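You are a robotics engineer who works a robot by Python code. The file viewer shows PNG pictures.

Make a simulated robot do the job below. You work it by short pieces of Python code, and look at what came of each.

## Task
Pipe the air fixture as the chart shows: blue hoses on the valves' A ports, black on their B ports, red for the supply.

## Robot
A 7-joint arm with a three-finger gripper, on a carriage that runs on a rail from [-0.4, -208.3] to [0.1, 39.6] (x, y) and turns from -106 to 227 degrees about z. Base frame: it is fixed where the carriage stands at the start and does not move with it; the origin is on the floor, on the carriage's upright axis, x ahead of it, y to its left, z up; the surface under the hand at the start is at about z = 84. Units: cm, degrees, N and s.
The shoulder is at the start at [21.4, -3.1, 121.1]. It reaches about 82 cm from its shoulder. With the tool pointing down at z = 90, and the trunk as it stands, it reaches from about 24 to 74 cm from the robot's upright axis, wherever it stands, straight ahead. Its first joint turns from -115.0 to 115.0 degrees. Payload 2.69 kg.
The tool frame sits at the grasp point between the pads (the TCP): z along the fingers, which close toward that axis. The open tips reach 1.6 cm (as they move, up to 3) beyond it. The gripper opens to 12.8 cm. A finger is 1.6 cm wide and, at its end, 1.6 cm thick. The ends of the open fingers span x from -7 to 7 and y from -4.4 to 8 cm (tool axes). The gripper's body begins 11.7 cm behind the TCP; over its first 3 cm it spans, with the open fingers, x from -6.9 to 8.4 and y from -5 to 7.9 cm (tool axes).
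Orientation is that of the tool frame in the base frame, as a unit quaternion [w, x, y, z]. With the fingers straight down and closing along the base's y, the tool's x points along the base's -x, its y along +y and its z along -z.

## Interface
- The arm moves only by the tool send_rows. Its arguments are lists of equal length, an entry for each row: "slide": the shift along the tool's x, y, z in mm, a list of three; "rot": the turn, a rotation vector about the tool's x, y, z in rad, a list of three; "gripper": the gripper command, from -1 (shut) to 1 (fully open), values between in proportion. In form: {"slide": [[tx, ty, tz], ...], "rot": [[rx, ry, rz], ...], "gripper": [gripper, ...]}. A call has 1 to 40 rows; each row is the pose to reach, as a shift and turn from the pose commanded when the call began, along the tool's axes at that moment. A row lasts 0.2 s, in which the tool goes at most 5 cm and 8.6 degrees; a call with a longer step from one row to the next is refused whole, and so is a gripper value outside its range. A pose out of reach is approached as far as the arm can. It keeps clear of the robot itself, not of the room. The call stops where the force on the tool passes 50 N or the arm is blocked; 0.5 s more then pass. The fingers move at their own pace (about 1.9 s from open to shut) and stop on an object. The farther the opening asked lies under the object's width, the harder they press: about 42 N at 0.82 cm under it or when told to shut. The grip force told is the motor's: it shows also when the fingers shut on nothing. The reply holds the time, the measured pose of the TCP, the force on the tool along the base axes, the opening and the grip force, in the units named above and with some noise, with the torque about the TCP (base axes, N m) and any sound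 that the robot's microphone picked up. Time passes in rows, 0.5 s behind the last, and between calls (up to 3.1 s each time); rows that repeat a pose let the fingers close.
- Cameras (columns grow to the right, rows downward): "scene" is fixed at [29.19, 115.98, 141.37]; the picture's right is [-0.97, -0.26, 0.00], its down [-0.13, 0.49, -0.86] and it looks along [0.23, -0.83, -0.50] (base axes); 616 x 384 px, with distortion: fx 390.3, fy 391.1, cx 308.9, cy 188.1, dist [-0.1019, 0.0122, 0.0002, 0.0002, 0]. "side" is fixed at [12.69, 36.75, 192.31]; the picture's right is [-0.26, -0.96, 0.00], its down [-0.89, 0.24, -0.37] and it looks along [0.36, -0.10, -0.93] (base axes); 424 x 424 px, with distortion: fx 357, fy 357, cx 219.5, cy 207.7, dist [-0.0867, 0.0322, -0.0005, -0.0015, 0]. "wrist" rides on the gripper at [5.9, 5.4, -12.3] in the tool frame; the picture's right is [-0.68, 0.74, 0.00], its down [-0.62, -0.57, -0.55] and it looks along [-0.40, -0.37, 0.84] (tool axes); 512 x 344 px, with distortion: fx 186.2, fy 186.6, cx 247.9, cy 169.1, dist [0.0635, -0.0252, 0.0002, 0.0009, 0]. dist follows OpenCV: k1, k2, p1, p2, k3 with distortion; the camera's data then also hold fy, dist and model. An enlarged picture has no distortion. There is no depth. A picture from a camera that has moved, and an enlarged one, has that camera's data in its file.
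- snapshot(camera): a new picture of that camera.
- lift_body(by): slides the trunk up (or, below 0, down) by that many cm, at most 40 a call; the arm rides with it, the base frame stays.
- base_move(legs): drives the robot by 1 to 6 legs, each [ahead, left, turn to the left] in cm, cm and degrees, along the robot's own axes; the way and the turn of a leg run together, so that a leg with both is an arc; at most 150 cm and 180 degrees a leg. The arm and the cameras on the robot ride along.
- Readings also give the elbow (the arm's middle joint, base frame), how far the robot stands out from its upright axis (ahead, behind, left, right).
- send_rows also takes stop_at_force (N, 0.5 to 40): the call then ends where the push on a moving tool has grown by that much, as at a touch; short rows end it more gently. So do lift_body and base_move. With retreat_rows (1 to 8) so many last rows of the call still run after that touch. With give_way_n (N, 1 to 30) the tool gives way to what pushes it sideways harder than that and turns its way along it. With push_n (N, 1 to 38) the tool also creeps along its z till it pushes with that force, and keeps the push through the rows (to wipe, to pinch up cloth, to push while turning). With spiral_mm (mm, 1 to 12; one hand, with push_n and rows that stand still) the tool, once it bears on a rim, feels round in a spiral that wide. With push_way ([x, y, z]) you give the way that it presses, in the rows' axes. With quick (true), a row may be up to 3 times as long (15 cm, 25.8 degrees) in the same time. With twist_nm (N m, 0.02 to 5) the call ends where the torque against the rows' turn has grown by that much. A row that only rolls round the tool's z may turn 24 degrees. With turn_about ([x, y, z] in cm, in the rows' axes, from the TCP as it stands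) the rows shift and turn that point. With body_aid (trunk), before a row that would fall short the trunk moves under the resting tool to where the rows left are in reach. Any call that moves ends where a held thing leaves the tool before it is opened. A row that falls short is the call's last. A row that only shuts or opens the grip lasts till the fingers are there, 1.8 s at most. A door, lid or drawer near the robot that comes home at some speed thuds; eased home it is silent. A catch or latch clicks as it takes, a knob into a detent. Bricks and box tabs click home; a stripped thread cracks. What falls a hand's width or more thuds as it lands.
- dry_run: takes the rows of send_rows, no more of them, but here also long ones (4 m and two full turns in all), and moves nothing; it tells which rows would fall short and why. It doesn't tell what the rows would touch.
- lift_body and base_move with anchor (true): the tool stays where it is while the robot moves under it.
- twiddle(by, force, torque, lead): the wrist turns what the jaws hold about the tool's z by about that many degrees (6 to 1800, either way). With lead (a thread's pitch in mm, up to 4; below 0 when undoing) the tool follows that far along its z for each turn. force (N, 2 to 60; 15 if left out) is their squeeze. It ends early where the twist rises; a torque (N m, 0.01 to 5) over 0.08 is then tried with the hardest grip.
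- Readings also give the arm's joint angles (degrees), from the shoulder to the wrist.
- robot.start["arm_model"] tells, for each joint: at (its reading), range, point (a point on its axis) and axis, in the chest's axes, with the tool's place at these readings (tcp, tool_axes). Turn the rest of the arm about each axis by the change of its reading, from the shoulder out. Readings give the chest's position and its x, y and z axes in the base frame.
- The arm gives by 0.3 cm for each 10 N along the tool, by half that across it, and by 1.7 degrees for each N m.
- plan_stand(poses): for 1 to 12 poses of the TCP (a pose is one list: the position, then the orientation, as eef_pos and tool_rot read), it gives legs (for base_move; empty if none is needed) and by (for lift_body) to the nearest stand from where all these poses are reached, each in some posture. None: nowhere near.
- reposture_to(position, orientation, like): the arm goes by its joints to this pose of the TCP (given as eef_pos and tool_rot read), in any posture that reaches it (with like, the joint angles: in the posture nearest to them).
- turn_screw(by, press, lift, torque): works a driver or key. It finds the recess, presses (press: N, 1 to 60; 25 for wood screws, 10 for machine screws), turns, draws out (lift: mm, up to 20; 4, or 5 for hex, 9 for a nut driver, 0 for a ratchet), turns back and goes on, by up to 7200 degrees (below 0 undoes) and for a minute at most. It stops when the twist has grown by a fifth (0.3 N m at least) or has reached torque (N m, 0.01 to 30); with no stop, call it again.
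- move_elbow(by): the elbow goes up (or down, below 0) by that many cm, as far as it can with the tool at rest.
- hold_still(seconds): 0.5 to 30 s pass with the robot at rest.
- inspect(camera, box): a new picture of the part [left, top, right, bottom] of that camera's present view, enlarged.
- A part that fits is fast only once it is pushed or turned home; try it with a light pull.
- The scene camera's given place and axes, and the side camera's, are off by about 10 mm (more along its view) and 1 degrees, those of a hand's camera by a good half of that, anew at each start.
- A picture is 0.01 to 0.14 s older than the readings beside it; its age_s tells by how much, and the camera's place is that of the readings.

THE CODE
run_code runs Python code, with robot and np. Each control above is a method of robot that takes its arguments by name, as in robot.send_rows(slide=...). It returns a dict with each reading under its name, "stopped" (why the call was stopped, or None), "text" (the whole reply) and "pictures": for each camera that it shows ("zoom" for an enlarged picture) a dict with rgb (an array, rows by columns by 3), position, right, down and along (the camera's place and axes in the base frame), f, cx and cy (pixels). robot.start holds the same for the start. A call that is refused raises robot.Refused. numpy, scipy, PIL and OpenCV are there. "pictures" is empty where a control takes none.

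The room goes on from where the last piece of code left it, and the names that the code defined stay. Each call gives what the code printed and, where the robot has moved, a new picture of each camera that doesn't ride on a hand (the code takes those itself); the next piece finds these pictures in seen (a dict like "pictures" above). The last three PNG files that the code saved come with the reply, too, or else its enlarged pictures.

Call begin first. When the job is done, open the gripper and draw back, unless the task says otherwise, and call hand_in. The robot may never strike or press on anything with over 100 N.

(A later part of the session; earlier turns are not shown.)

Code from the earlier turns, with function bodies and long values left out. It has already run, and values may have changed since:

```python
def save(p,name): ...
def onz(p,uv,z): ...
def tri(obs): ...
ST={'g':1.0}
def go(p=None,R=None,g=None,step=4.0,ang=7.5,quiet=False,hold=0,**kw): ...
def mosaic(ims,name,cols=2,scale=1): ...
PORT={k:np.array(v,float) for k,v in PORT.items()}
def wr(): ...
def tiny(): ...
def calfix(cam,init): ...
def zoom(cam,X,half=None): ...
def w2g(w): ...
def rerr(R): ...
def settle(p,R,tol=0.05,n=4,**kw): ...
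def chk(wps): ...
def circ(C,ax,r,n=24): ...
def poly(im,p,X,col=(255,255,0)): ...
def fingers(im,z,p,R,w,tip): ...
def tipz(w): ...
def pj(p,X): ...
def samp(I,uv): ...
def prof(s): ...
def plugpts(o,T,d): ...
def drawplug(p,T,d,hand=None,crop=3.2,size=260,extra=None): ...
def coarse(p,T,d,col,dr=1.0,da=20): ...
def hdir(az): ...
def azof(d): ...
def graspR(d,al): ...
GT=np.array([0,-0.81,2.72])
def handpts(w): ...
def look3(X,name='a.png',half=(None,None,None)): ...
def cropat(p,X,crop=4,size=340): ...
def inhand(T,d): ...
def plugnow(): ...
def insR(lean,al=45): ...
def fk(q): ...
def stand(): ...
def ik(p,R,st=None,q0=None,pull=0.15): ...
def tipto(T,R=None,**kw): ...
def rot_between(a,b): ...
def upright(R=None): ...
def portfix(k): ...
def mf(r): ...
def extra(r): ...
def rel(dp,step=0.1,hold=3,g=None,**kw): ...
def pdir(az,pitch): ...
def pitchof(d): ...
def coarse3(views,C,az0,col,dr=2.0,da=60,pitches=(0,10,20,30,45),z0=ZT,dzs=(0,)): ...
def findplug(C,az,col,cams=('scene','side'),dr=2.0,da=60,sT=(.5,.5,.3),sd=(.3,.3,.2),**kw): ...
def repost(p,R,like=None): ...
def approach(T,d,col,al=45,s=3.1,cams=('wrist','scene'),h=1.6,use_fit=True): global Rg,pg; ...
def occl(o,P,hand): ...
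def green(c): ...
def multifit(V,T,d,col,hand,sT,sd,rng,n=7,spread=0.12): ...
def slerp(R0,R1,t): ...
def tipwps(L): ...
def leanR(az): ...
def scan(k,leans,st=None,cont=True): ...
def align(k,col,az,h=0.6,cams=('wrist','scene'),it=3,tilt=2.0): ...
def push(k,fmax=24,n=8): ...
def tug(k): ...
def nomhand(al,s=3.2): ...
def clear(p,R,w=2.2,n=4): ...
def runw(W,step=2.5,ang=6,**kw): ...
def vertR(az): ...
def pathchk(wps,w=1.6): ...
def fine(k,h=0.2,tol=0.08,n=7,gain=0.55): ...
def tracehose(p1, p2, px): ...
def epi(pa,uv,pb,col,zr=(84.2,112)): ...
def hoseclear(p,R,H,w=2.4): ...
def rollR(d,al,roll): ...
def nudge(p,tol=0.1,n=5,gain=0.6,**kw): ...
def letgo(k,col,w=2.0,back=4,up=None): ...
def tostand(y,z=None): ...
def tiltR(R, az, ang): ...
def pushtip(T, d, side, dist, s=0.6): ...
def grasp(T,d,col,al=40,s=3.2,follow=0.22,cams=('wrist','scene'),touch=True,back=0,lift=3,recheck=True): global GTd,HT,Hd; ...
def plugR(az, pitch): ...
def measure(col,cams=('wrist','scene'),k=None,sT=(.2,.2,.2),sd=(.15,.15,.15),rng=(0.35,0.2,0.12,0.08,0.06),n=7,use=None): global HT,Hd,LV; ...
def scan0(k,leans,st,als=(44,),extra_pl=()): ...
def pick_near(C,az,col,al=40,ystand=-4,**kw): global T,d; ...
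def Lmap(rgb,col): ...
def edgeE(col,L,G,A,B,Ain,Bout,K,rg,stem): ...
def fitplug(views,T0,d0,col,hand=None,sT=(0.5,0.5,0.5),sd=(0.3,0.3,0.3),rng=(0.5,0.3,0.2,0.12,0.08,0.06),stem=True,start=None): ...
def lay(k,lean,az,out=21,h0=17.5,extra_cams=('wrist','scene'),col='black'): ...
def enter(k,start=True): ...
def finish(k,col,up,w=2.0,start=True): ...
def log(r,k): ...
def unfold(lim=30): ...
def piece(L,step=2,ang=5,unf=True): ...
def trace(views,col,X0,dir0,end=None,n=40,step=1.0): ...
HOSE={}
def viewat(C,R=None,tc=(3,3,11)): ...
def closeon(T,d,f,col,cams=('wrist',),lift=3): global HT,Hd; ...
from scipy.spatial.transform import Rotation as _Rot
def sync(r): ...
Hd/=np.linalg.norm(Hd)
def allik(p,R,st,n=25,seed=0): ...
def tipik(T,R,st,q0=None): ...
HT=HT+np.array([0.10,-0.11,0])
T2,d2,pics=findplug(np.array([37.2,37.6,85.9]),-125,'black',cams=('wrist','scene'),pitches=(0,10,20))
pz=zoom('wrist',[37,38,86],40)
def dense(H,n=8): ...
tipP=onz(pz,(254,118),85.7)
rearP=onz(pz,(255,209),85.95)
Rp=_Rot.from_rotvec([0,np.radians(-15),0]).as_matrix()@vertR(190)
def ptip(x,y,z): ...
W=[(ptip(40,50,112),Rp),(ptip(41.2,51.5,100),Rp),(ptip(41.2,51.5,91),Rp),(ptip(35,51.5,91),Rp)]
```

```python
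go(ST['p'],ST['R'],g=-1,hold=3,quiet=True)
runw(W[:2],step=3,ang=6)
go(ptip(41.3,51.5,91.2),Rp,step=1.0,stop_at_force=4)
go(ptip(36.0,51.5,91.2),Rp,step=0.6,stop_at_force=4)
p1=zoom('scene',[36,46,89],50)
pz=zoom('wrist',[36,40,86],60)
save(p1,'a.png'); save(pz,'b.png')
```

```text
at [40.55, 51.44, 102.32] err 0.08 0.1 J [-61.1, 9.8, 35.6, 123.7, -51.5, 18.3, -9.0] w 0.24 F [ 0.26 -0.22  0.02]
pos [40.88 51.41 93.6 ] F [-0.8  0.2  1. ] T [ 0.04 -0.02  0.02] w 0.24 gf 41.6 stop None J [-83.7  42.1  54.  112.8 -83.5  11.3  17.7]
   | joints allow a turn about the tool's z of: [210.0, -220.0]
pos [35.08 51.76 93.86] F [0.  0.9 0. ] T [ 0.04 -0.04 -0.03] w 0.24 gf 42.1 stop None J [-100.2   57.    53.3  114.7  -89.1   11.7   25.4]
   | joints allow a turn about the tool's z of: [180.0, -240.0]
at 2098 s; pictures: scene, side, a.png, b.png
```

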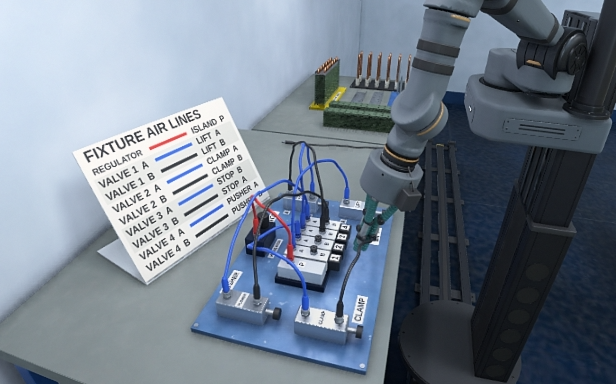

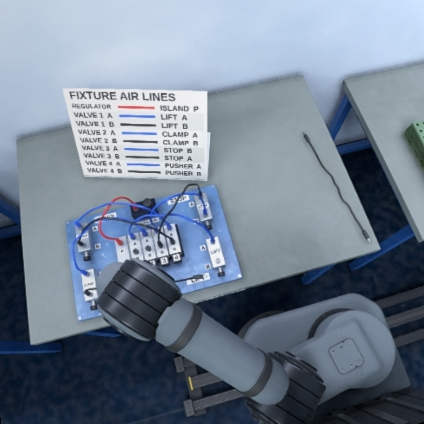

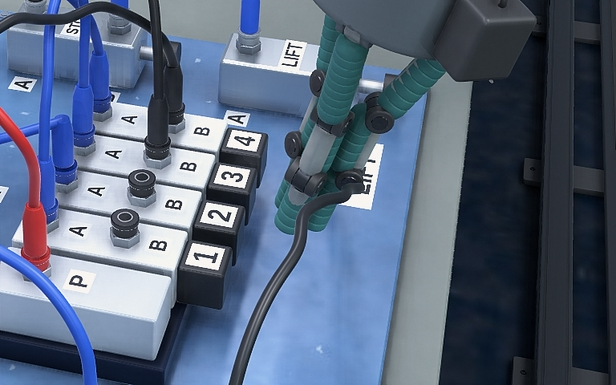

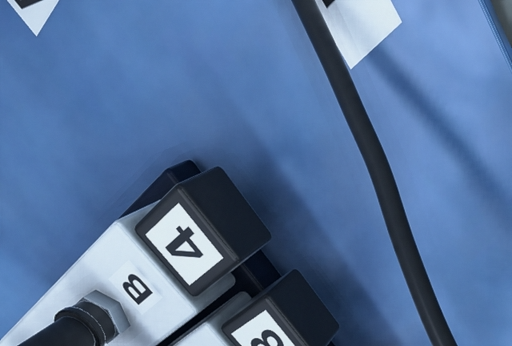

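```python
pa=zoom('side',[35,40,86],35)
go(ptip(40.5,51.5,92),Rp,step=0.6,quiet=True)
pb=zoom('side',[35,40,86],35)
mosaic([pa['rgb'],pb['rgb']],'m.png',cols=2)
```

```text
at 2105 s; pictures: scene, side, m.png
```

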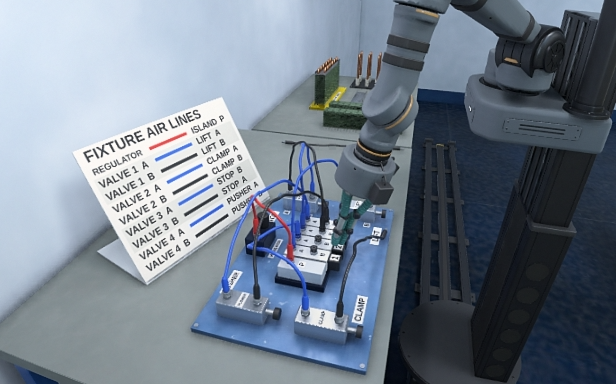

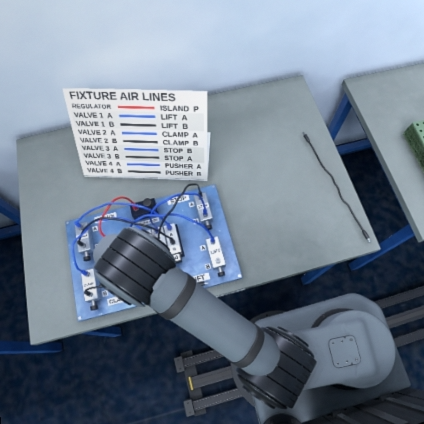

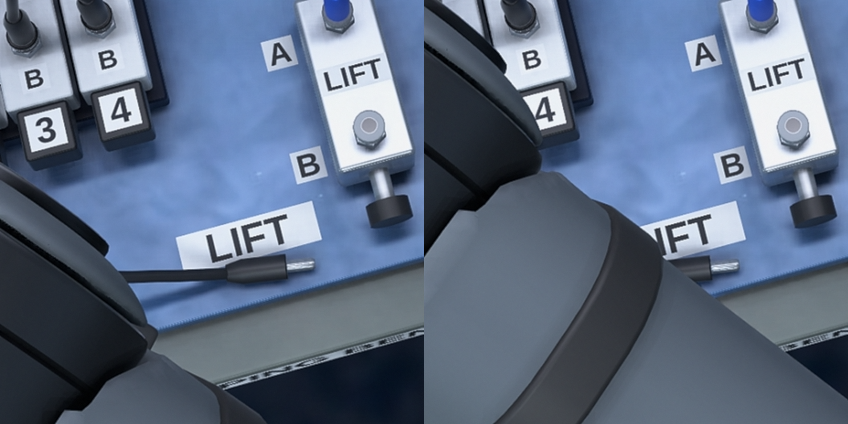

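```python
tipP=onz(pb,(315,266),85.7); rearP=onz(pa,(226,273),85.95); print(tipP,rearP,azof(tipP-rearP))
go(ptip(40.5,51.5,108),Rp,step=2,quiet=True)
d=hdir(azof(tipP-rearP)); R=graspR(d,47); C=tipP-2.4*d; C[2]=85.9
pg=C-0.6*d-R@GT
print(clear(pg,R,2.35), ik(pg,R,stand(),np.array([-54,-7,72,92,-43,70,-119.])))
W=[(np.array([36,48,113.]),slerp(Rp,R,0.4)),(pg+[0,0,17],R)]
if pathchk(W,2.35):
    runw(W,step=3,ang=6)
    go(ST['p'],ST['R'],g=w2g(2.35),hold=3,quiet=True)
```

```text
[31.03 35.77 85.7 ] [31.81 40.09 85.95] -100.2756239019512
[(-0.16, 'plate', 'Btip'), (3.14, 'table', 'A'), (3.15, 'LIr', 'Ctip'), (3.49, 'isl', 'B')] (array([ -49.39,  -11.48,   79.41,   85.45,  -33.92,   67.43, -114.32]), 8.117674834734656e-15)
[(9.0, 'table', 'Ctip'), (13.22, 'LIAplug', 'Btip'), (13.3, '4Bplug', 'Btip'), (14.11, '3Bplug', 'Btip')] every row is in reach
at [31.84, 39.87, 105.61] err 0.2 0.6 J [-50.1, -10.4, 48.8, 102.4, -38.3, 83.6, -123.4] w 0.24 F [-0.07 -0.39 -0.18]
at 2120 s; pictures: scene, side
```

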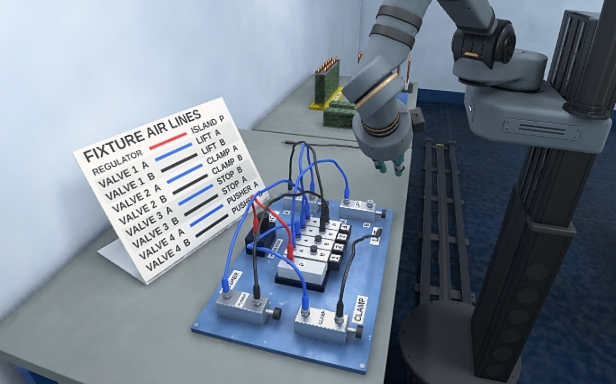

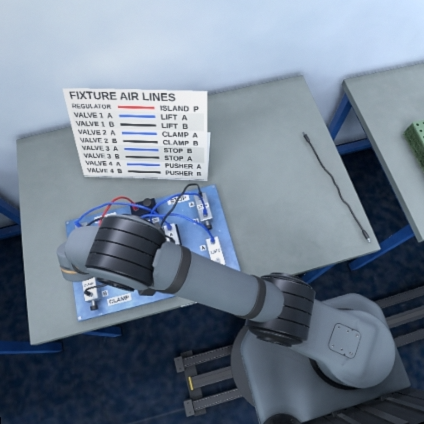

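```python
pv=C-R@np.array([3,3,13.])
print(pv,clear(pv,R,2.35))
viewat(C,R,tc=(3,3,13))
T2,d2,pics=findplug(C,azof(d),'black',cams=('wrist','scene'),pitches=(0,8),sT=(.5,.5,.05),sd=(.3,.3,.1))
mosaic(pics,'ov.png',cols=2,scale=2)
```

```text
[30.47 49.55 93.36] [(4.76, 'plate', 'Btip'), (5.99, 'isl', 'B'), (8.06, 'table', 'A'), (9.31, 'CLBplug', 'body')]
found [31.47 33.68 84.59] az -116.3 pitch 6.1 score 0.41 {'n': [15, 8], 'rms': 0.021, 'q': 13.5, 'off': array([0., 0., 0.])}
at 2127 s; pictures: scene, side, ov.png
```

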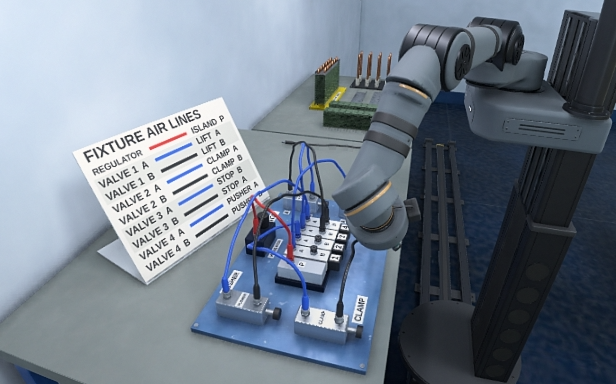

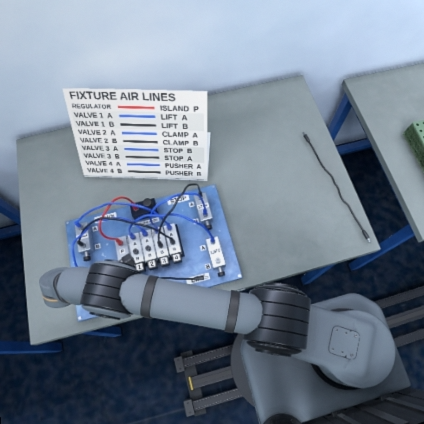

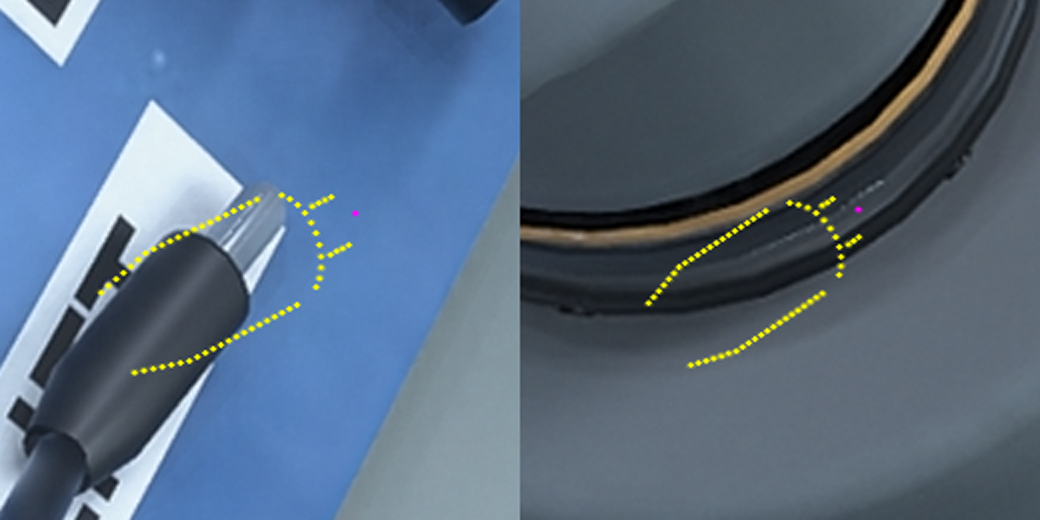

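```python
pz=zoom('wrist',C,45); save(pz,'a.png'); pw=wr(); save(pw,'w1.png')
```

```text
at 2129 s; pictures: a.png, w1.png
```

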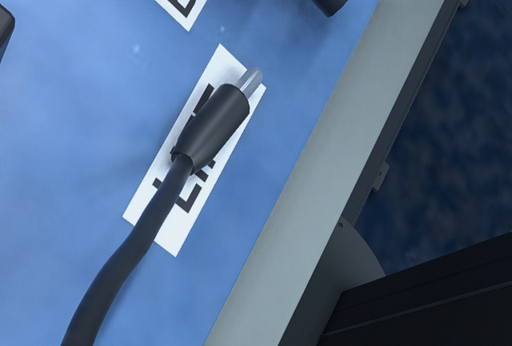

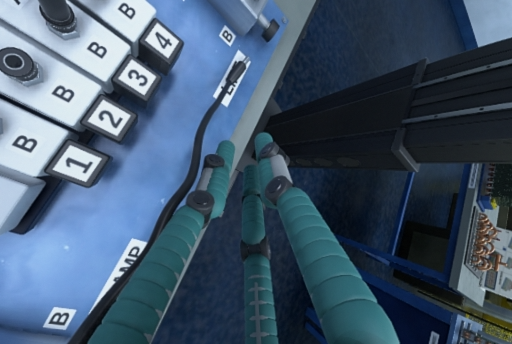

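```python
rel([-0.7,0,8],step=1.5)
go(np.array([32.2,45,101.]),R,quiet=True,hold=3)
T2,d2,pics=findplug([32.7,38,85.9],-97,'black',cams=('wrist',),pitches=(0,),sT=(.5,.5,.03),sd=(.3,.3,.02),z0=85.3)
pw=wr(); save(pw,'w1.png')
mosaic(pics,'ov.png',cols=1,scale=2)
```

```text
found [33.21 35.38 85.9 ] az -97.1 pitch 0.0 score 0.90 {'n': [62], 'rms': 0.014, 'q': 38.4, 'off': array([0., 0., 0.])}
at 2132 s; pictures: scene, side, w1.png, ov.png
```

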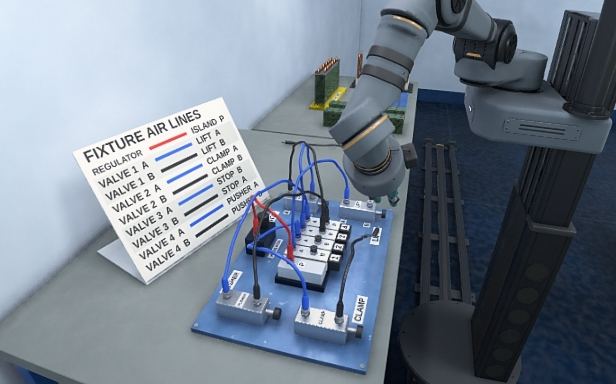

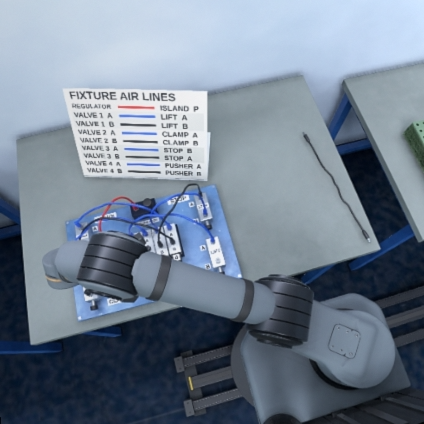

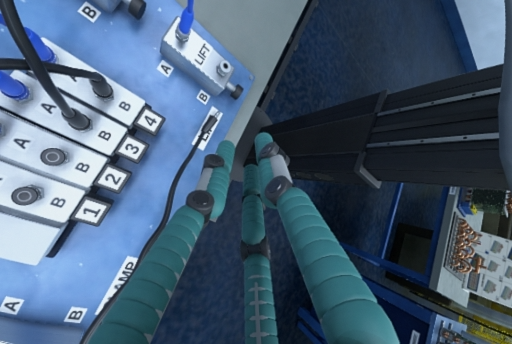

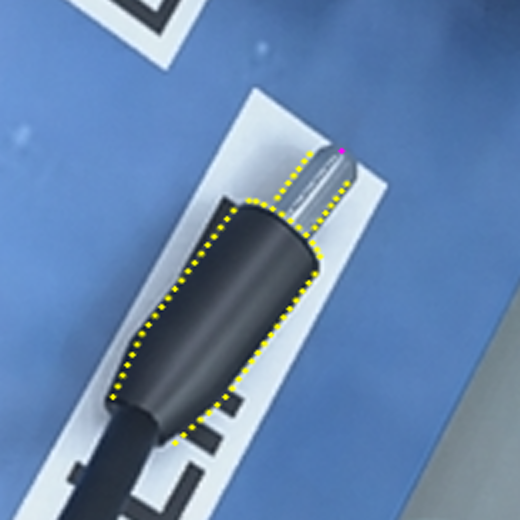

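```python
T2,d2,pics=findplug(T2-2.4*d2,-97,'black',cams=('wrist','scene'),dr=0.8,da=16,pitches=(0,7,14,21),sT=(.4,.4,.1),sd=(.2,.2,.2),z0=85.3)
mosaic(pics,'ov.png',cols=2,scale=2)
for al in (35,40,45):
    Rg=graspR(d2,al); pg=T2-3.0*d2-Rg@GT
    print(al,pitchof(Rg[:,2]),pg,clear(pg,Rg,2.35,5))
```

```text
found [33.15 35.36 85.87] az -98.0 pitch -0.5 score 0.80 {'n': [60, 51], 'rms': 0.015, 'q': 71.2, 'off': array([0., 0., 0.])}
35 34.52059489495818 [33.81 40.1  88.05] [(-0.34, 'plate', 'Atip'), (1.18, 'isl', 'B'), (2.29, 'table', 'A'), (2.62, '3Bplug', 'cam'), (3.08, 'LI', 'Ctip')]
40 39.52059489495818 [33.78 39.9  88.2 ] [(-0.3, 'plate', 'Atip'), (1.44, 'isl', 'B'), (2.61, 'table', 'A'), (2.86, 'LI', 'Ctip'), (3.08, 'LIr', 'Ctip')]
45 44.52059489495819 [33.75 39.69 88.33] [(-0.25, 'plate', 'Atip'), (1.65, 'isl', 'B'), (2.66, 'LI', 'Ctip'), (2.85, 'LIr', 'Ctip'), (2.93, 'table', 'A')]
at 2132 s; pictures: ov.png
```

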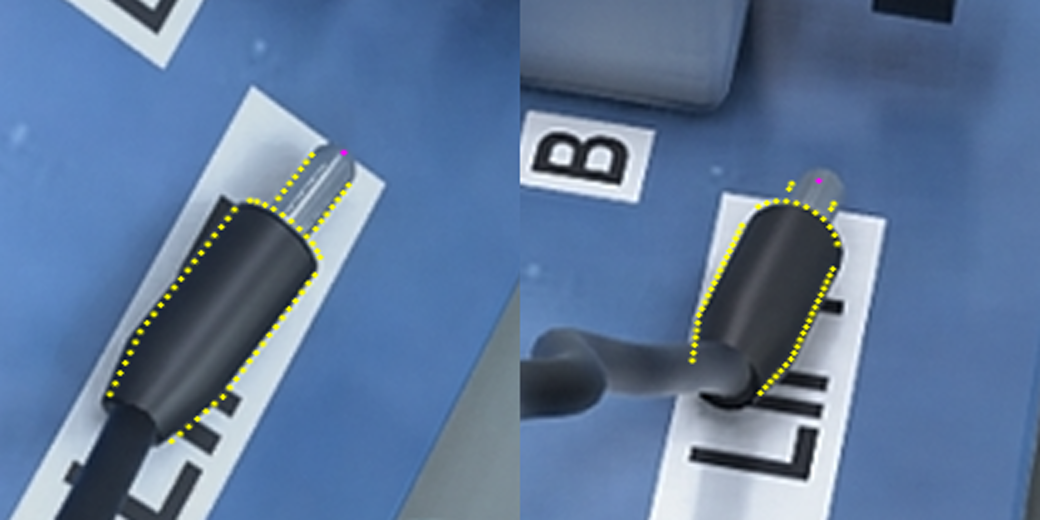

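```python
Rg=graspR(d2,47); pg=T2-3.0*d2-Rg@GT
go(pg+[0,0,11],Rg,quiet=True)
go(pg+[0,0,4],Rg,step=1,quiet=True,stop_at_force=5)
pics=grasp(T2,d2,'black',al=47,s=3.0,cams=('wrist',))
print(ST['g'],ST['r']['width'],HT,Hd)
mosaic(pics,'ov.png',cols=2,scale=2)
```

```text
recheck moved 0.18 az -98->-99 {'n': [39], 'rms': 0.02, 'q': 23.6, 'off': array([ 0.01,  0.  , -0.  ])}
touch [-0.09  0.05  0.15] True
closed w 1.41 F [ 0.03 -0.09  0.79] 
lifted w 1.41 F [-0.1  -0.33  0.42] 
plug [33.26 35.21 88.82] [-0.12 -0.99  0.03] n [23] q 13.3 hand [0.07 1.59 4.87] [0.03 0.74 0.67] 
-1 1.41 [0.07 1.59 4.87] [0.03 0.74 0.67]
at 2147 s; pictures: scene, side, ov.png
```

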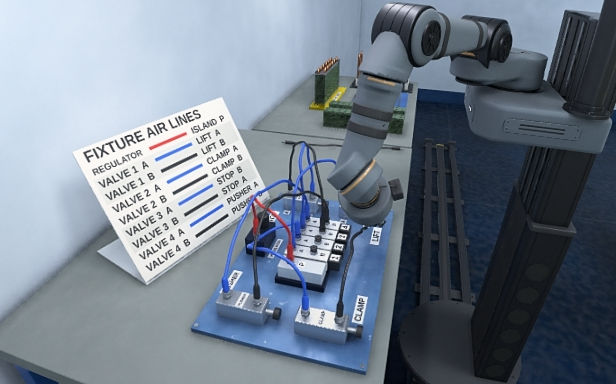

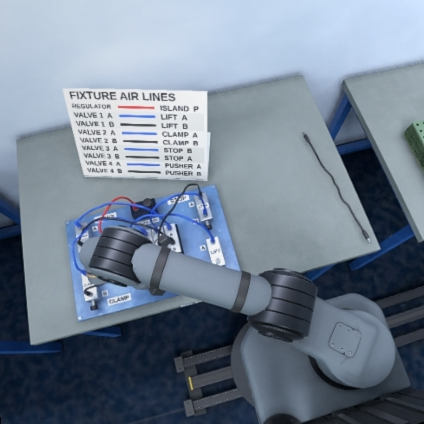

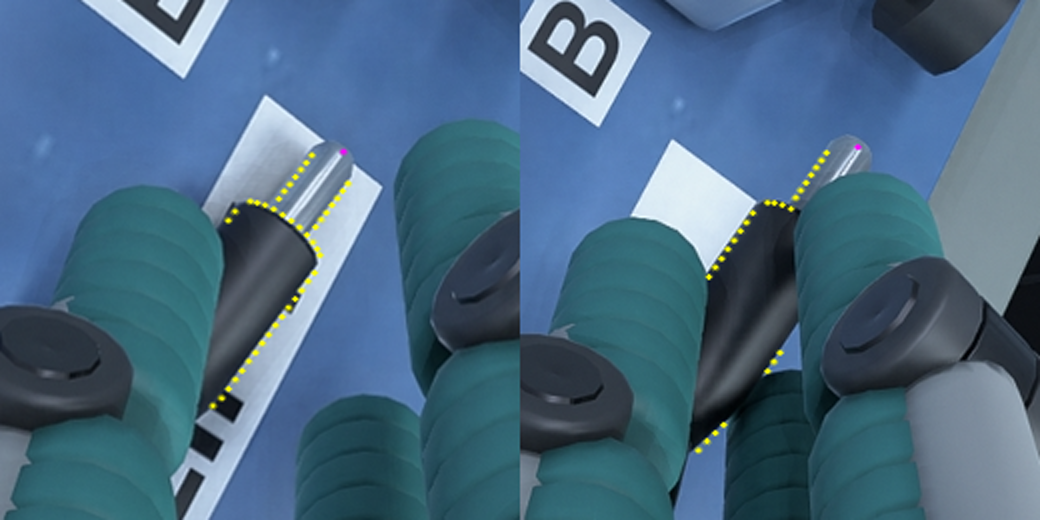

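```python
R0=ST['R'].copy(); R1=leanR(168); P=np.array(PORT['2B'])
scan('2B',[160,168,180],st=stand())
L=[([32.5,38,97],slerp(R0,R1,0.08)),([33,43,103],slerp(R0,R1,0.45)),([38,48,102],slerp(R0,R1,0.85))]
ok=piece(L)
print(ok,plugnow())
```

```text
160 [-40. -43.  69. 102. -86.  59.  65.] 0.0 [(1.16, '3Bplug', 'Btip'), (1.72, '1B', 'Atip'), (1.92, '3B', 'Btip')]
168 [-37. -48.  68. 109. -96.  57.  74.] 0.0 [(1.04, '3Bplug', 'Btip'), (1.71, '1B', 'Atip'), (1.77, '3B', 'Btip')]
180 [ -25.  -63.   67.  115. -109.   56.   81.] 0.0 [(0.93, '3Bplug', 'Btip'), (1.64, '3B', 'Btip'), (1.77, '1B', 'Atip')]
at tip [ 38.01  48.05 101.86] J [-45.2, -40.1, 33.8, 131.5, -78.2, 48.8, 41.8] w 1.41 F [-0.19 -0.08 -0.13]
True (array([ 38.01,  48.05, 101.86]), array([-0.2 , -0.16, -0.97]))
at 2158 s; pictures: scene, side
```

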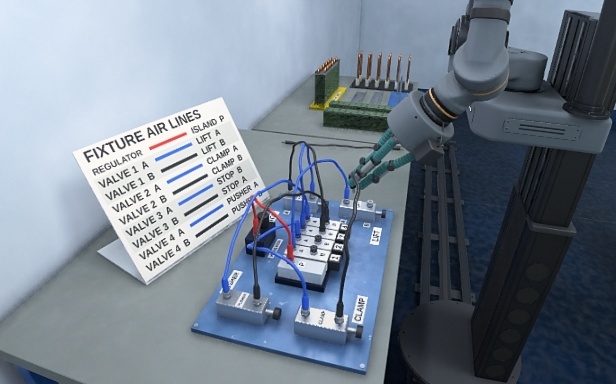

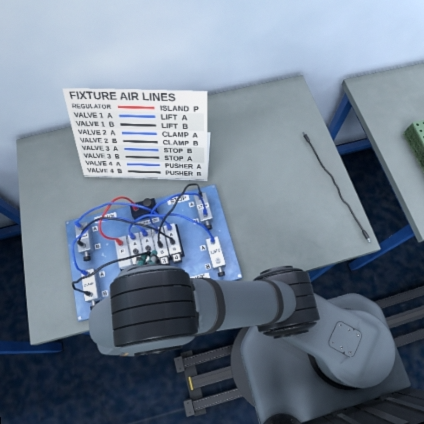

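```python
ok=piece([([41.5,50.8,97.5],R1),(P+[0,0,3],R1)],step=1.2)
a=measure('black',cams=('wrist','scene'),k='2B',sT=(0.3,0.3,0.3))
mosaic(a,'ov.png',cols=2,scale=2)
p1=zoom('scene',[42,55,97],60); save(p1,'a.png')
```

```text
at tip [44.8  50.33 94.18] J [-43.3, -39.0, 57.6, 118.3, -97.6, 56.8, 72.0] w 1.41 F [-0.15 -0.24 -0.17]
plug [ 0.3  -0.23  2.98] [ 0.05 -0.03 -1.  ] n [22, 25] q 29.6 hand [0.08 1.41 5.03] [0.05 0.7  0.71]  portseen [ 0.   -0.04 -0.01] s=0.89
at 2167 s; pictures: scene, side, ov.png, a.png
```

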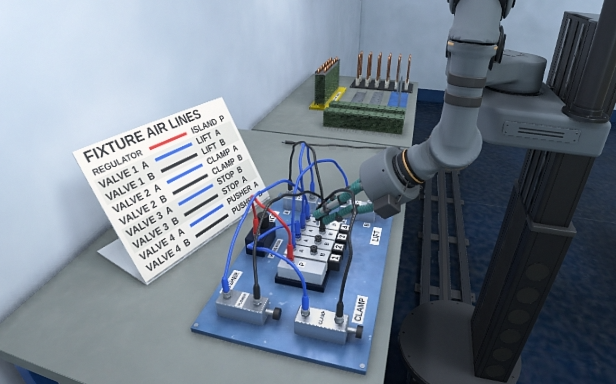

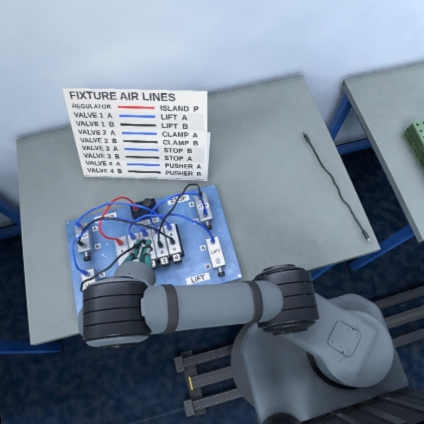

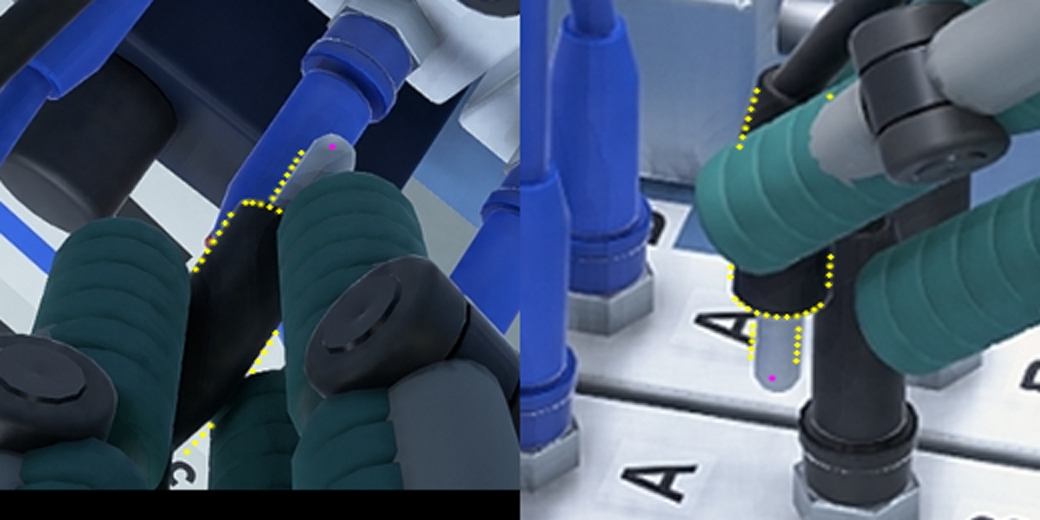

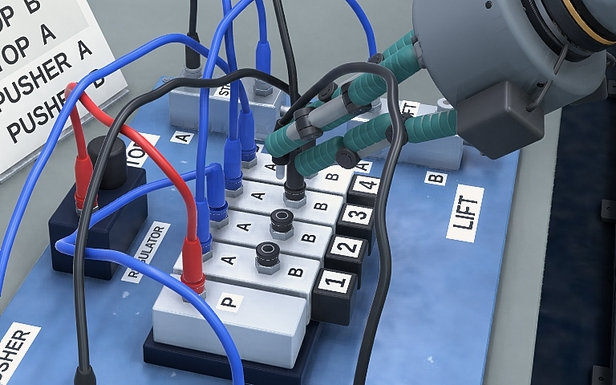

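```python
a=align('2B','black',168,cams=('wrist','scene'),it=3)
mosaic(a,'ov.png',cols=2,scale=2)
```

```text
plug [-0.1   0.07  0.62] [-0.01  0.04 -1.  ] n [20, 23] q 26.0 hand [-0.14  1.45  4.92] [0.02 0.71 0.7 ]  portseen [ 0.04 -0.05  0.05] s=0.92
plug [-0.05 -0.05  0.59] [-0.04 -0.02 -1.  ] n [22, 26] q 26.5 hand [0.14 1.53 4.97] [0.04 0.73 0.68]  portseen [-0.05  0.14 -0.05] s=0.93
plug [ 0.03 -0.11  0.8 ] [ 0.02 -0.01 -1.  ] n [18, 24] q 27.5 hand [-0.03  1.47  4.93] [0.04 0.73 0.68]  portseen [-0.01  0.03 -0.01] s=0.90
lean 168 alpha 47 [(0.62, '2B', 'Ctip'), (0.87, '3Bplug', 'Btip'), (1.24, 'isl', 'Ctip'), (1.65, '3B', 'Btip')] F [-0.17 -0.06  0.  ]
at 2184 s; pictures: scene, side, ov.png
```

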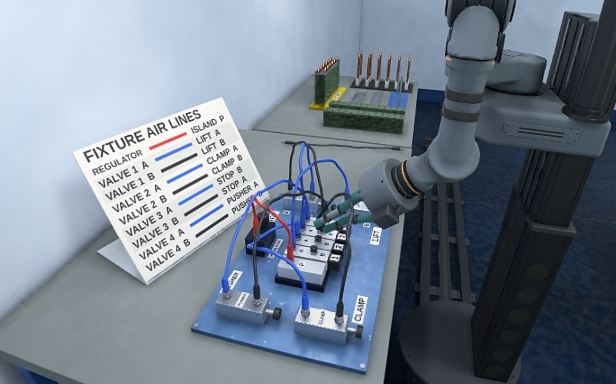

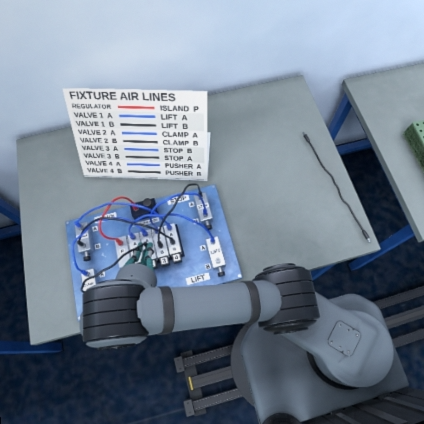

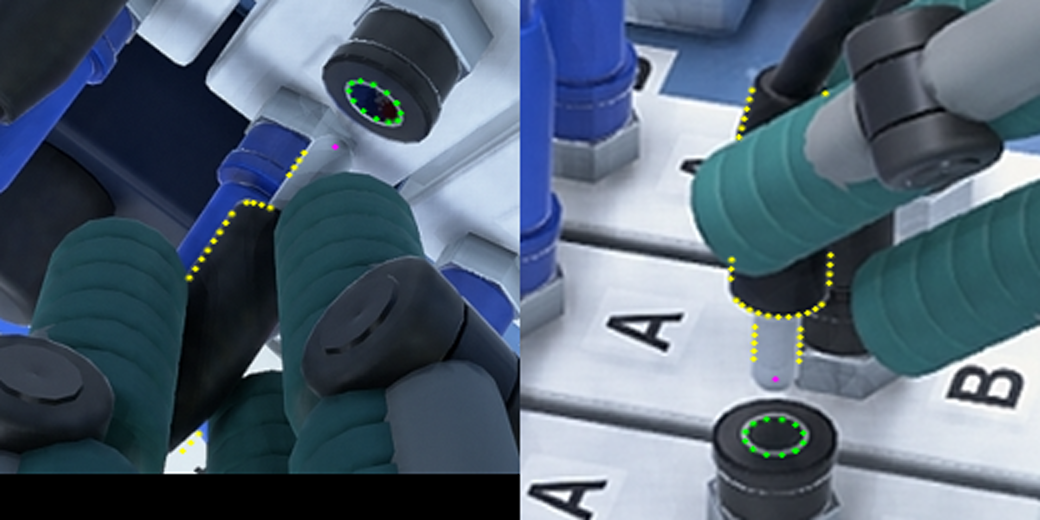

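```python
ok=finish('2B','black',[-6,-1.5,2],w=2.0)
print(ok, ST['p'])
p1=zoom('scene',[42,55,96],55); save(p1,'a.png')
```

```text
fine 4 [-0.03  0.04  0.12] [-0.32 -0.01 -0.09]
tip [-0.02 -0.1  -0.05] F [ 0.   0.3 -0.1] w 1.44 
tip [-0.08  0.08 -0.12] F [2.  0.5 1. ] w 1.44 
tip [-0.12  0.03 -0.33] F [-0.9 -0.8  3.8] w 1.44 
tip [ 0.11  0.13 -0.61] F [-0.9 -0.1  3.9] w 1.44 
tip [-0.14 -0.02 -0.72] F [-1.4 -0.3  6.2] w 1.44 
tip [ 0.02 -0.   -0.82] F [-0.8 -0.3 11.1] w 1.44 
tip [ 0.01  0.05 -0.95] F [ 2.5  1.  16. ] w 1.44 
tip [ 0.04  0.06 -1.3 ] F [ 2.2 -0.3 15.7] w 1.44 heard: snap
tip [-0.05  0.07 -1.29] F [ 0.1 -0.2 -9.8] w 1.41 
holds
open F [0.38 0.18 0.38] back F [-0.14 -0.02 -0.12] 
up F [-0.11 -0.39  0.05] 
True [ 33.31  50.18 100.08]
at 2217 s; pictures: scene, side, a.png
```

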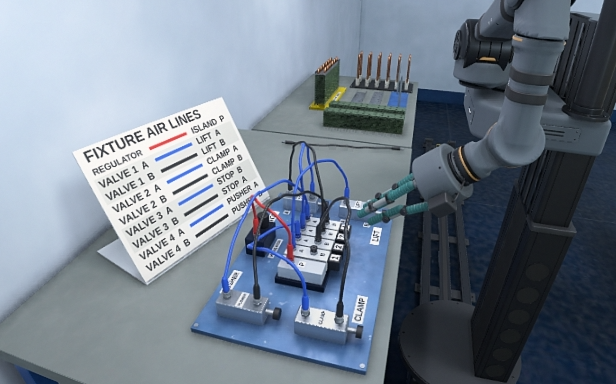

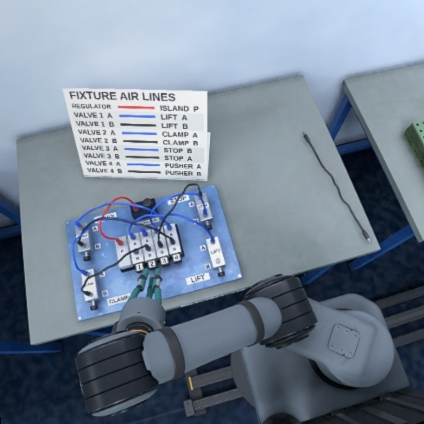

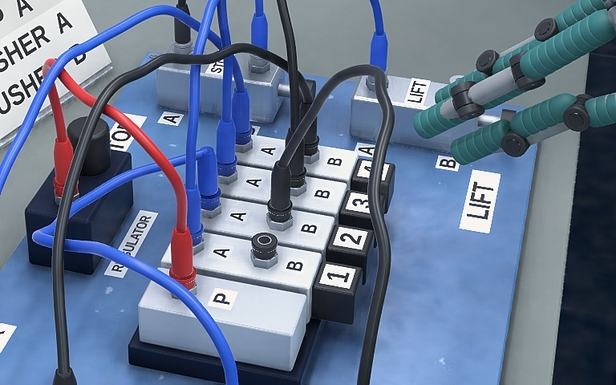

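```python
W=[(np.array([33,46,110.]),ST['R']),(np.array([38,36,118.]),vertR(175)),(np.array([42,10,118.]),vertR(180))]
if pathchk(W,2.0):
    runw(W,step=3.5,ang=7)
tostand(0)
ps=zoom('side',[42,58,96],62); pc=zoom('scene',[42,58,96],70)
save(ps,'b.png'); save(pc,'a.png')
```

```text
[(9.0, 'table', 'Ctip'), (9.67, '2Bplug', 'Atip'), (10.07, 'isl', 'Ctip'), (11.2, '3Bplug', 'Atip')] every row is in reach
at [42.02, 10.04, 117.92] err 0.09 0.5 J [27.2, -37.9, -4.3, 130.3, -17.5, 63.0, -96.3] w 2.0 F [-0.15  0.01 -0.08]
stand (-0.28, -0.1, 127.94) [ 42.02  -3.72 117.97]
at 2225 s; pictures: scene, side, b.png, a.png
```

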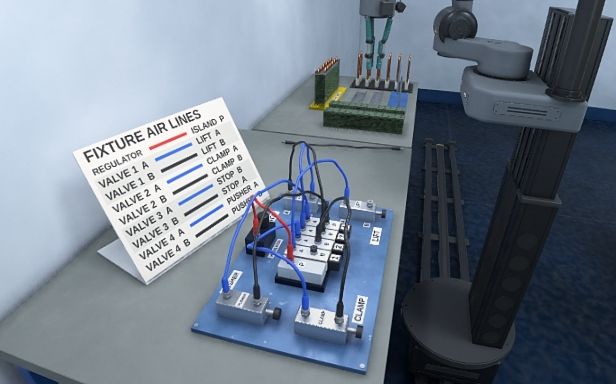

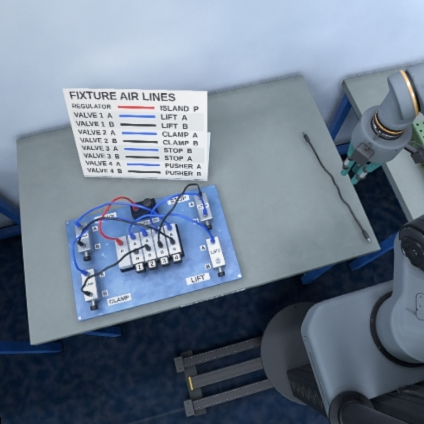

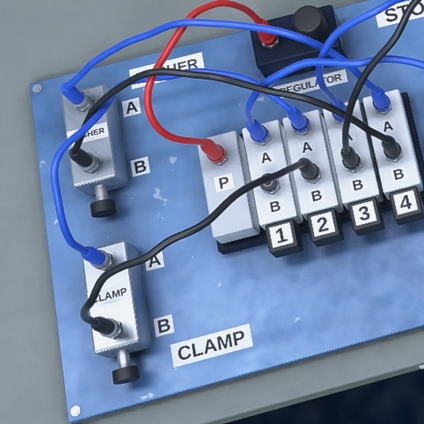

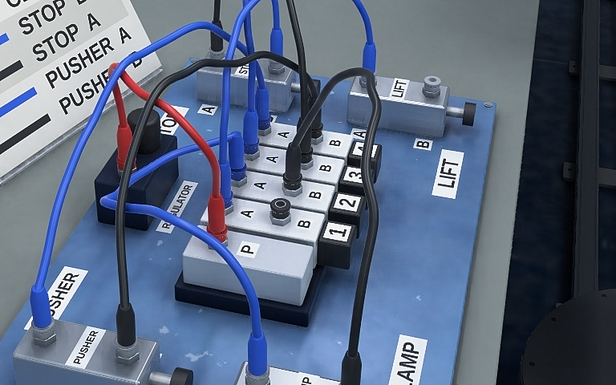

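```python
def trace(pa,A,pb,B,n=6):
    A=dense(A,n); B=dense(B,n); E=np.zeros((len(A),len(B))); XX={}
    for i,u in enumerate(A):
        for j,v in enumerate(B):
            X_,e_=tri([(pa,u),(pb,v)]); E[i,j]=e_[0]; XX[i,j]=X_
    D=np.full(E.shape,1e9); D[0,0]=E[0,0]
    for i in range(len(A)):
        for j in range(len(B)):
            if i or j: D[i,j]=E[i,j]+min(D[i-1,j] if i else 1e9,D[i,j-1] if j else 1e9,D[i-1,j-1] if i and j else 1e9)
    i,j=len(A)-1,len(B)-1; out_=[XX[i,j]]
    while i or j:
        cand=[(D[a_,b_],a_,b_) for a_,b_ in ((i-1,j),(i,j-1),(i-1,j-1)) if a_>=0 and b_>=0]
        _,i,j=min(cand); out_.append(XX[i,j])
    o=np.array(out_[::-1]); 
    from scipy.ndimage import gaussian_filter1d
    return gaussian_filter1d(o,2,axis=0,mode='nearest')[::4]
H2=trace(pc,[(293,146),(305,120),(322,95),(338,77),(355,72),(369,78),(376,100),(369,140),(368,175),(374,210),(368,250),(360,290),(353,352)],ps,[(306,163),(290,169),(268,177),(245,195),(215,218),(185,232),(155,247),(125,265),(105,278),(92,300),(86,315),(95,322)])
print(np.round(H2,1), np.linalg.norm(np.diff(H2,axis=0),axis=1).sum())
HC=trace(pc,[(257,335),(254,300),(240,268),(215,243),(180,222),(140,210),(105,201),(125,178),(150,158),(190,145),(232,134)],ps,[(88,254),(68,235),(58,205),(56,165),(70,135),(100,110),(150,80),(200,75),(235,80),(265,95),(288,108)])
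HR=trace(pc,[(216,200),(213,165),(195,135),(165,108),(135,88),(117,66),(116,90),(124,125)],ps,[(205,143),(180,139),(157,122),(150,85),(165,45),(200,8),(230,3),(262,27)])
H4=trace(pc,[(125,305),(123,250),(120,205),(130,150),(150,85),(175,73),(205,62),(235,61),(262,54),(290,62),(308,82),(314,105)],ps,[(75,150),(85,115),(115,85),(150,73),(200,72),(250,78),(300,95),(350,118),(387,140)])
print(np.round(HR,1)); print(np.round(H4,1))
HOSE.update(CLB=H2,CLA=HC,P=HR,PUB=H4)
```

```text
[[ 44.6  50.2  94.3]
 [ 44.1  50.1  95.8]
 [ 43.5  50.4  97.2]
 [ 43.   51.2  98.4]
 [ 42.4  52.2  99.9]
 [ 41.6  52.9 101.5]
 [ 40.8  53.5 102.9]
 [ 40.   54.5 103.9]
 [ 39.1  55.7 104.8]
 [ 38.5  57.  105.5]
 [ 37.9  58.4 106.1]
 [ 37.5  59.8 106.4]
 [ 37.1  61.2 106.5]
 [ 36.9  62.7 105.7]
 [ 36.8  63.8 104.8]
 [ 36.6  64.9 104.1]
 [ 36.3  65.8 103.1]
 [ 35.9  66.7 102.1]
 [ 35.9  67.4 100.6]
 [ 36.   68.1  99.1]
 [ 36.1  68.7  97.5]
 [ 36.1  69.2  95.7]] 33.77855606888873
[[ 48.5  58.5  94.6]
 [ 48.3  59.2  96.8]
 [ 48.5  59.8  98.8]
 [ 49.2  60.2 100.6]
 [ 50.5  60.1 101.8]
 [ 52.2  59.5 102.4]
 [ 53.8  58.6 102.7]
 [ 55.2  57.4 102.6]
 [ 56.8  55.4 102.1]
 [ 57.6  53.8 101.1]
 [ 58.1  52.9  99.3]
 [ 58.2  52.5  97.4]
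 [ 58.2  51.9  94.9]]
[[ 51.2  69.2  93.8]
 [ 51.6  68.1  95.6]
 [ 52.   67.1  97.3]
 [ 52.5  65.7  98.7]
 [ 52.7  63.9 100.4]
 [ 52.3  62.4 102.6]
 [ 51.9  60.5 104.2]
 [ 51.6  58.4 104.1]
 [ 51.3  56.  103.3]
 [ 50.7  53.9 102.6]
 [ 50.1  52.  101.8]
 [ 49.2  50.5 101.2]
 [ 48.3  49.  100.8]
 [ 47.5  47.7 100.2]
 [ 46.5  46.2  99. ]
 [ 45.8  45.   97.6]
 [ 45.2  44.   95.8]
 [ 44.9  43.3  94. ]]
at 2225 s; pictures: none, as the robot has not moved
```

```python
P=np.array(PORT['1B'])
for al in (40,47):
  for ln in (60,75,90,105,120,150,180,195,210):
    Rr=insR(ln,al); ht,hd=nomhand(al) if isinstance(nomhand(al),tuple) else (None,None)
    if ht is None: ht=GT+3.2*np.array([0,np.sin(np.radians(al)),np.cos(np.radians(al))])
    pp=P+[0,0,-1.4]-Rr@ht
    print(al,ln,clear(pp,Rr,1.6,2),{k_:hoseclear(pp,Rr,HOSE[k_],1.6) for k_ in ('CLB','CLA','P','PUB')})
```

```text
40 60 [(-0.37, 'Pplug', 'C'), (0.73, '1B', 'Ctip')] {'CLB': (2.69, 'A'), 'CLA': (-1.09, 'cam'), 'P': (-0.43, 'C'), 'PUB': (-0.67, 'A')}
40 75 [(0.73, '1B', 'Ctip'), (0.8, 'Pplug', 'C')] {'CLB': (3.04, 'A'), 'CLA': (-0.27, 'cam'), 'P': (0.01, 'A'), 'PUB': (0.31, 'body')}
40 90 [(0.73, '1B', 'Ctip'), (1.24, 'Pplug', 'A')] {'CLB': (0.01, 'cam'), 'CLA': (0.52, 'body'), 'P': (1.36, 'A'), 'PUB': (2.53, 'body')}
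40 105 [(0.73, '1B', 'Ctip'), (1.43, 'Pplug', 'A')] {'CLB': (-1.87, 'cam'), 'CLA': (0.33, 'box'), 'P': (2.33, 'A'), 'PUB': (5.04, 'body')}
40 120 [(0.73, '1B', 'Ctip'), (1.48, 'isl', 'Ctip')] {'CLB': (-2.96, 'body'), 'CLA': (1.53, 'box'), 'P': (2.95, 'A'), 'PUB': (7.29, 'body')}
40 150 [(0.73, '1B', 'Ctip'), (1.25, '2Bplug', 'Btip')] {'CLB': (-2.78, 'body'), 'CLA': (5.31, 'B'), 'P': (3.52, 'A'), 'PUB': (8.2, 'B')}
40 180 [(0.73, '1B', 'Ctip'), (0.92, '2Bplug', 'Btip')] {'CLB': (-0.04, 'body'), 'CLA': (4.6, 'B'), 'P': (3.91, 'A'), 'PUB': (7.26, 'B')}
40 195 [(0.73, '1B', 'Ctip'), (0.79, '2Bplug', 'Btip')] {'CLB': (0.86, 'B'), 'CLA': (4.28, 'B'), 'P': (4.23, 'A'), 'PUB': (6.53, 'B')}
40 210 [(0.48, '2Bplug', 'Btip'), (0.73, '1B', 'Ctip')] {'CLB': (0.08, 'B'), 'CLA': (4.02, 'B'), 'P': (4.58, 'A'), 'PUB': (5.58, 'B')}
47 60 [(-0.37, 'Pplug', 'C'), (0.54, '1B', 'Ctip')] {'CLB': (2.72, 'A'), 'CLA': (-0.94, 'body'), 'P': (-0.67, 'A'), 'PUB': (-0.94, 'A')}
47 75 [(0.54, '1B', 'Ctip'), (0.79, 'Pplug', 'A')] {'CLB': (3.07, 'A'), 'CLA': (-1.6, 'body'), 'P': (-0.41, 'A'), 'PUB': (0.24, 'body')}
47 90 [(0.54, '1B', 'Ctip'), (0.93, 'Pplug', 'A')] {'CLB': (-0.06, 'cam'), 'CLA': (-1.26, 'body'), 'P': (1.2, 'A'), 'PUB': (2.09, 'box')}
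47 105 [(0.54, '1B', 'Ctip'), (1.2, 'isl', 'Ctip')] {'CLB': (-1.57, 'cam'), 'CLA': (-0.82, 'box'), 'P': (2.29, 'A'), 'PUB': (4.91, 'box')}
47 120 [(0.54, '1B', 'Ctip'), (1.2, 'isl', 'Ctip')] {'CLB': (-3.29, 'body'), 'CLA': (0.57, 'box'), 'P': (2.93, 'A'), 'PUB': (8.25, 'body')}
47 150 [(0.54, '1B', 'Ctip'), (1.2, 'isl', 'Ctip')] {'CLB': (-1.49, 'box'), 'CLA': (5.34, 'B'), 'P': (3.53, 'A'), 'PUB': (8.22, 'B')}
47 180 [(0.54, '1B', 'Ctip'), (0.92, '2Bplug', 'Btip')] {'CLB': (1.26, 'body'), 'CLA': (4.63, 'B'), 'P': (3.93, 'A'), 'PUB': (7.53, 'B')}
47 195 [(0.54, '1B', 'Ctip'), (0.79, '2Bplug', 'Btip')] {'CLB': (1.32, 'B'), 'CLA': (4.29, 'B'), 'P': (4.26, 'A'), 'PUB': (6.84, 'B')}
47 210 [(0.42, '2Bplug', 'Btip'), (0.54, '1B', 'Ctip')] {'CLB': (0.58, 'B'), 'CLA': (4.02, 'B'), 'P': (4.62, 'A'), 'PUB': (5.85, 'B')}
at 2225 s; pictures: none, as the robot has not moved
```

```python
P=np.array(PORT['LIB'])
for ln in (90,100,110,120,135):
    Rr=insR(ln,42); ht=GT+3.2*np.array([0,np.sin(np.radians(42)),np.cos(np.radians(42))])
    pp=P+[0,0,-1.4]-Rr@ht
    print(ln,clear(pp,Rr,1.6,3),{k_:hoseclear(pp,Rr,HOSE[k_],1.6) for k_ in ('CLB','LIA','PUB')}, np.round(ik(pp,Rr,(0,0,126))[0]))
pz=zoom('side',[33,-14,85],30); save(pz,'a.png')
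```

```text
90 [(0.77, 'LIB', 'Ctip'), (1.62, 'LI', 'Ctip'), (2.16, 'LIr', 'Ctip')] {'CLB': (3.13, 'box'), 'LIA': (2.04, 'box'), 'PUB': (2.61, 'box')} [-40. -28.  75.  65. -44.  96.  46.]
100 [(0.77, 'LIB', 'Ctip'), (1.6, 'LI', 'Ctip'), (2.03, 'LIr', 'Ctip')] {'CLB': (3.24, 'box'), 'LIA': (3.7, 'A'), 'PUB': (4.96, 'box')} [-45. -25.  71.  75. -46.  86.  48.]
110 [(0.77, 'LIB', 'Ctip'), (1.55, 'LI', 'Ctip'), (1.93, 'LIr', 'Ctip')] {'CLB': (4.44, 'box'), 'LIA': (3.78, 'A'), 'PUB': (7.5, 'box')} [-43. -31.  69.  83. -48.  79.  50.]
120 [(0.77, 'LIB', 'Ctip'), (1.49, 'LI', 'Ctip'), (1.86, 'LIr', 'Ctip')] {'CLB': (6.44, 'box'), 'LIA': (3.93, 'A'), 'PUB': (9, '')} [-45. -33.  66.  92. -51.  71.  53.]
135 [(0.77, 'LIB', 'Ctip'), (1.42, 'LI', 'Ctip'), (1.76, 'LIr', 'Ctip')] {'CLB': (9, ''), 'LIA': (4.22, 'A'), 'PUB': (9, '')} [-47. -35.  62. 106. -59.  59.  62.]
at 2225 s; pictures: a.png
```

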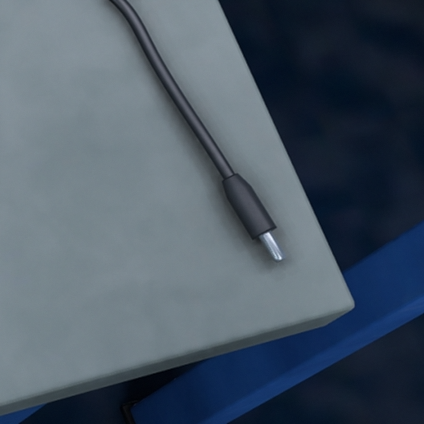

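```python
tipP=onz(pz,(279,261),84.5); rearP=onz(pz,(232,177),84.7); print(tipP,rearP,azof(tipP-rearP))
d=hdir(azof(tipP-rearP)); C=tipP-2.4*d; C[2]=84.7
Rg=graspR(d,42); pg=C-0.7*d-Rg@GT
for y in (-14,-20,-26): print(y,ik(pg,Rg,(y,0,123),np.array([-7.3, 13.0, 76.6, 66.6, -38.5, 106.8, -127.4])))
out=pick_near(C,azof(d),'black',al=42,ystand=-20,s=3.1)
print(ST['g'],ST['r']['width'],HT,Hd)
```

```text
[ 29.92 -16.45  84.5 ] [ 34.21 -15.91  84.7 ] -172.8237205949763
-14 (array([  -7.54,    9.84,   71.39,  104.34,  -25.34,   61.09, -107.34]), 9.753476843630133e-15)
-20 (array([ -13.84,    8.85,   71.58,  103.14,  -18.86,   62.36, -107.09]), 1.0402313157552078e-14)
-26 (array([ -19.18,    6.75,   72.16,   99.91,  -13.13,   65.54, -106.98]), 1.8597628927259128e-14)
stand (-20.15, -0.5, 123.13) [ 42.06 -23.44 117.79]
found [ 29.9  -16.43  84.8 ] az -171.7 pitch -1.4 score 0.85 {'n': [58, 68], 'rms': 0.015, 'q': 64.0, 'off': array([0., 0., 0.])}
[(1.58, 'table', 'A'), (33.83, 'plate', 'box'), (34.05, 'chart', 'body'), (44.14, 'LIAplug', 'A')] every row is in reach
at [34.59, -15.87, 91.87] err 0.27 0.5 J [12.3, -30.3, 64.6, 102.9, -12.4, 72.3, -107.8] w 2.46 F [ 0.15  0.13 -0.14]
recheck moved 0.05 az -172->-170 {'n': [25, 49], 'rms': 0.021, 'q': 31.3, 'off': array([ 0.04, -0.  , -0.02])}
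touch [0.04 0.21 0.13] True
closed w 1.36 F [0.65 0.33 2.89] 
lifted w 1.32 F [ 0.21 -0.32  0.26] 
plug [ 29.78 -16.23  87.42] [-0.99 -0.12 -0.04] n [19, 38] q 30.5 hand [-0.06  1.13  5.28] [-0.05  0.62  0.78] 
-1 1.32 [-0.06  1.13  5.28] [-0.05  0.62  0.78]
at 2246 s; pictures: scene, side, a.png
```

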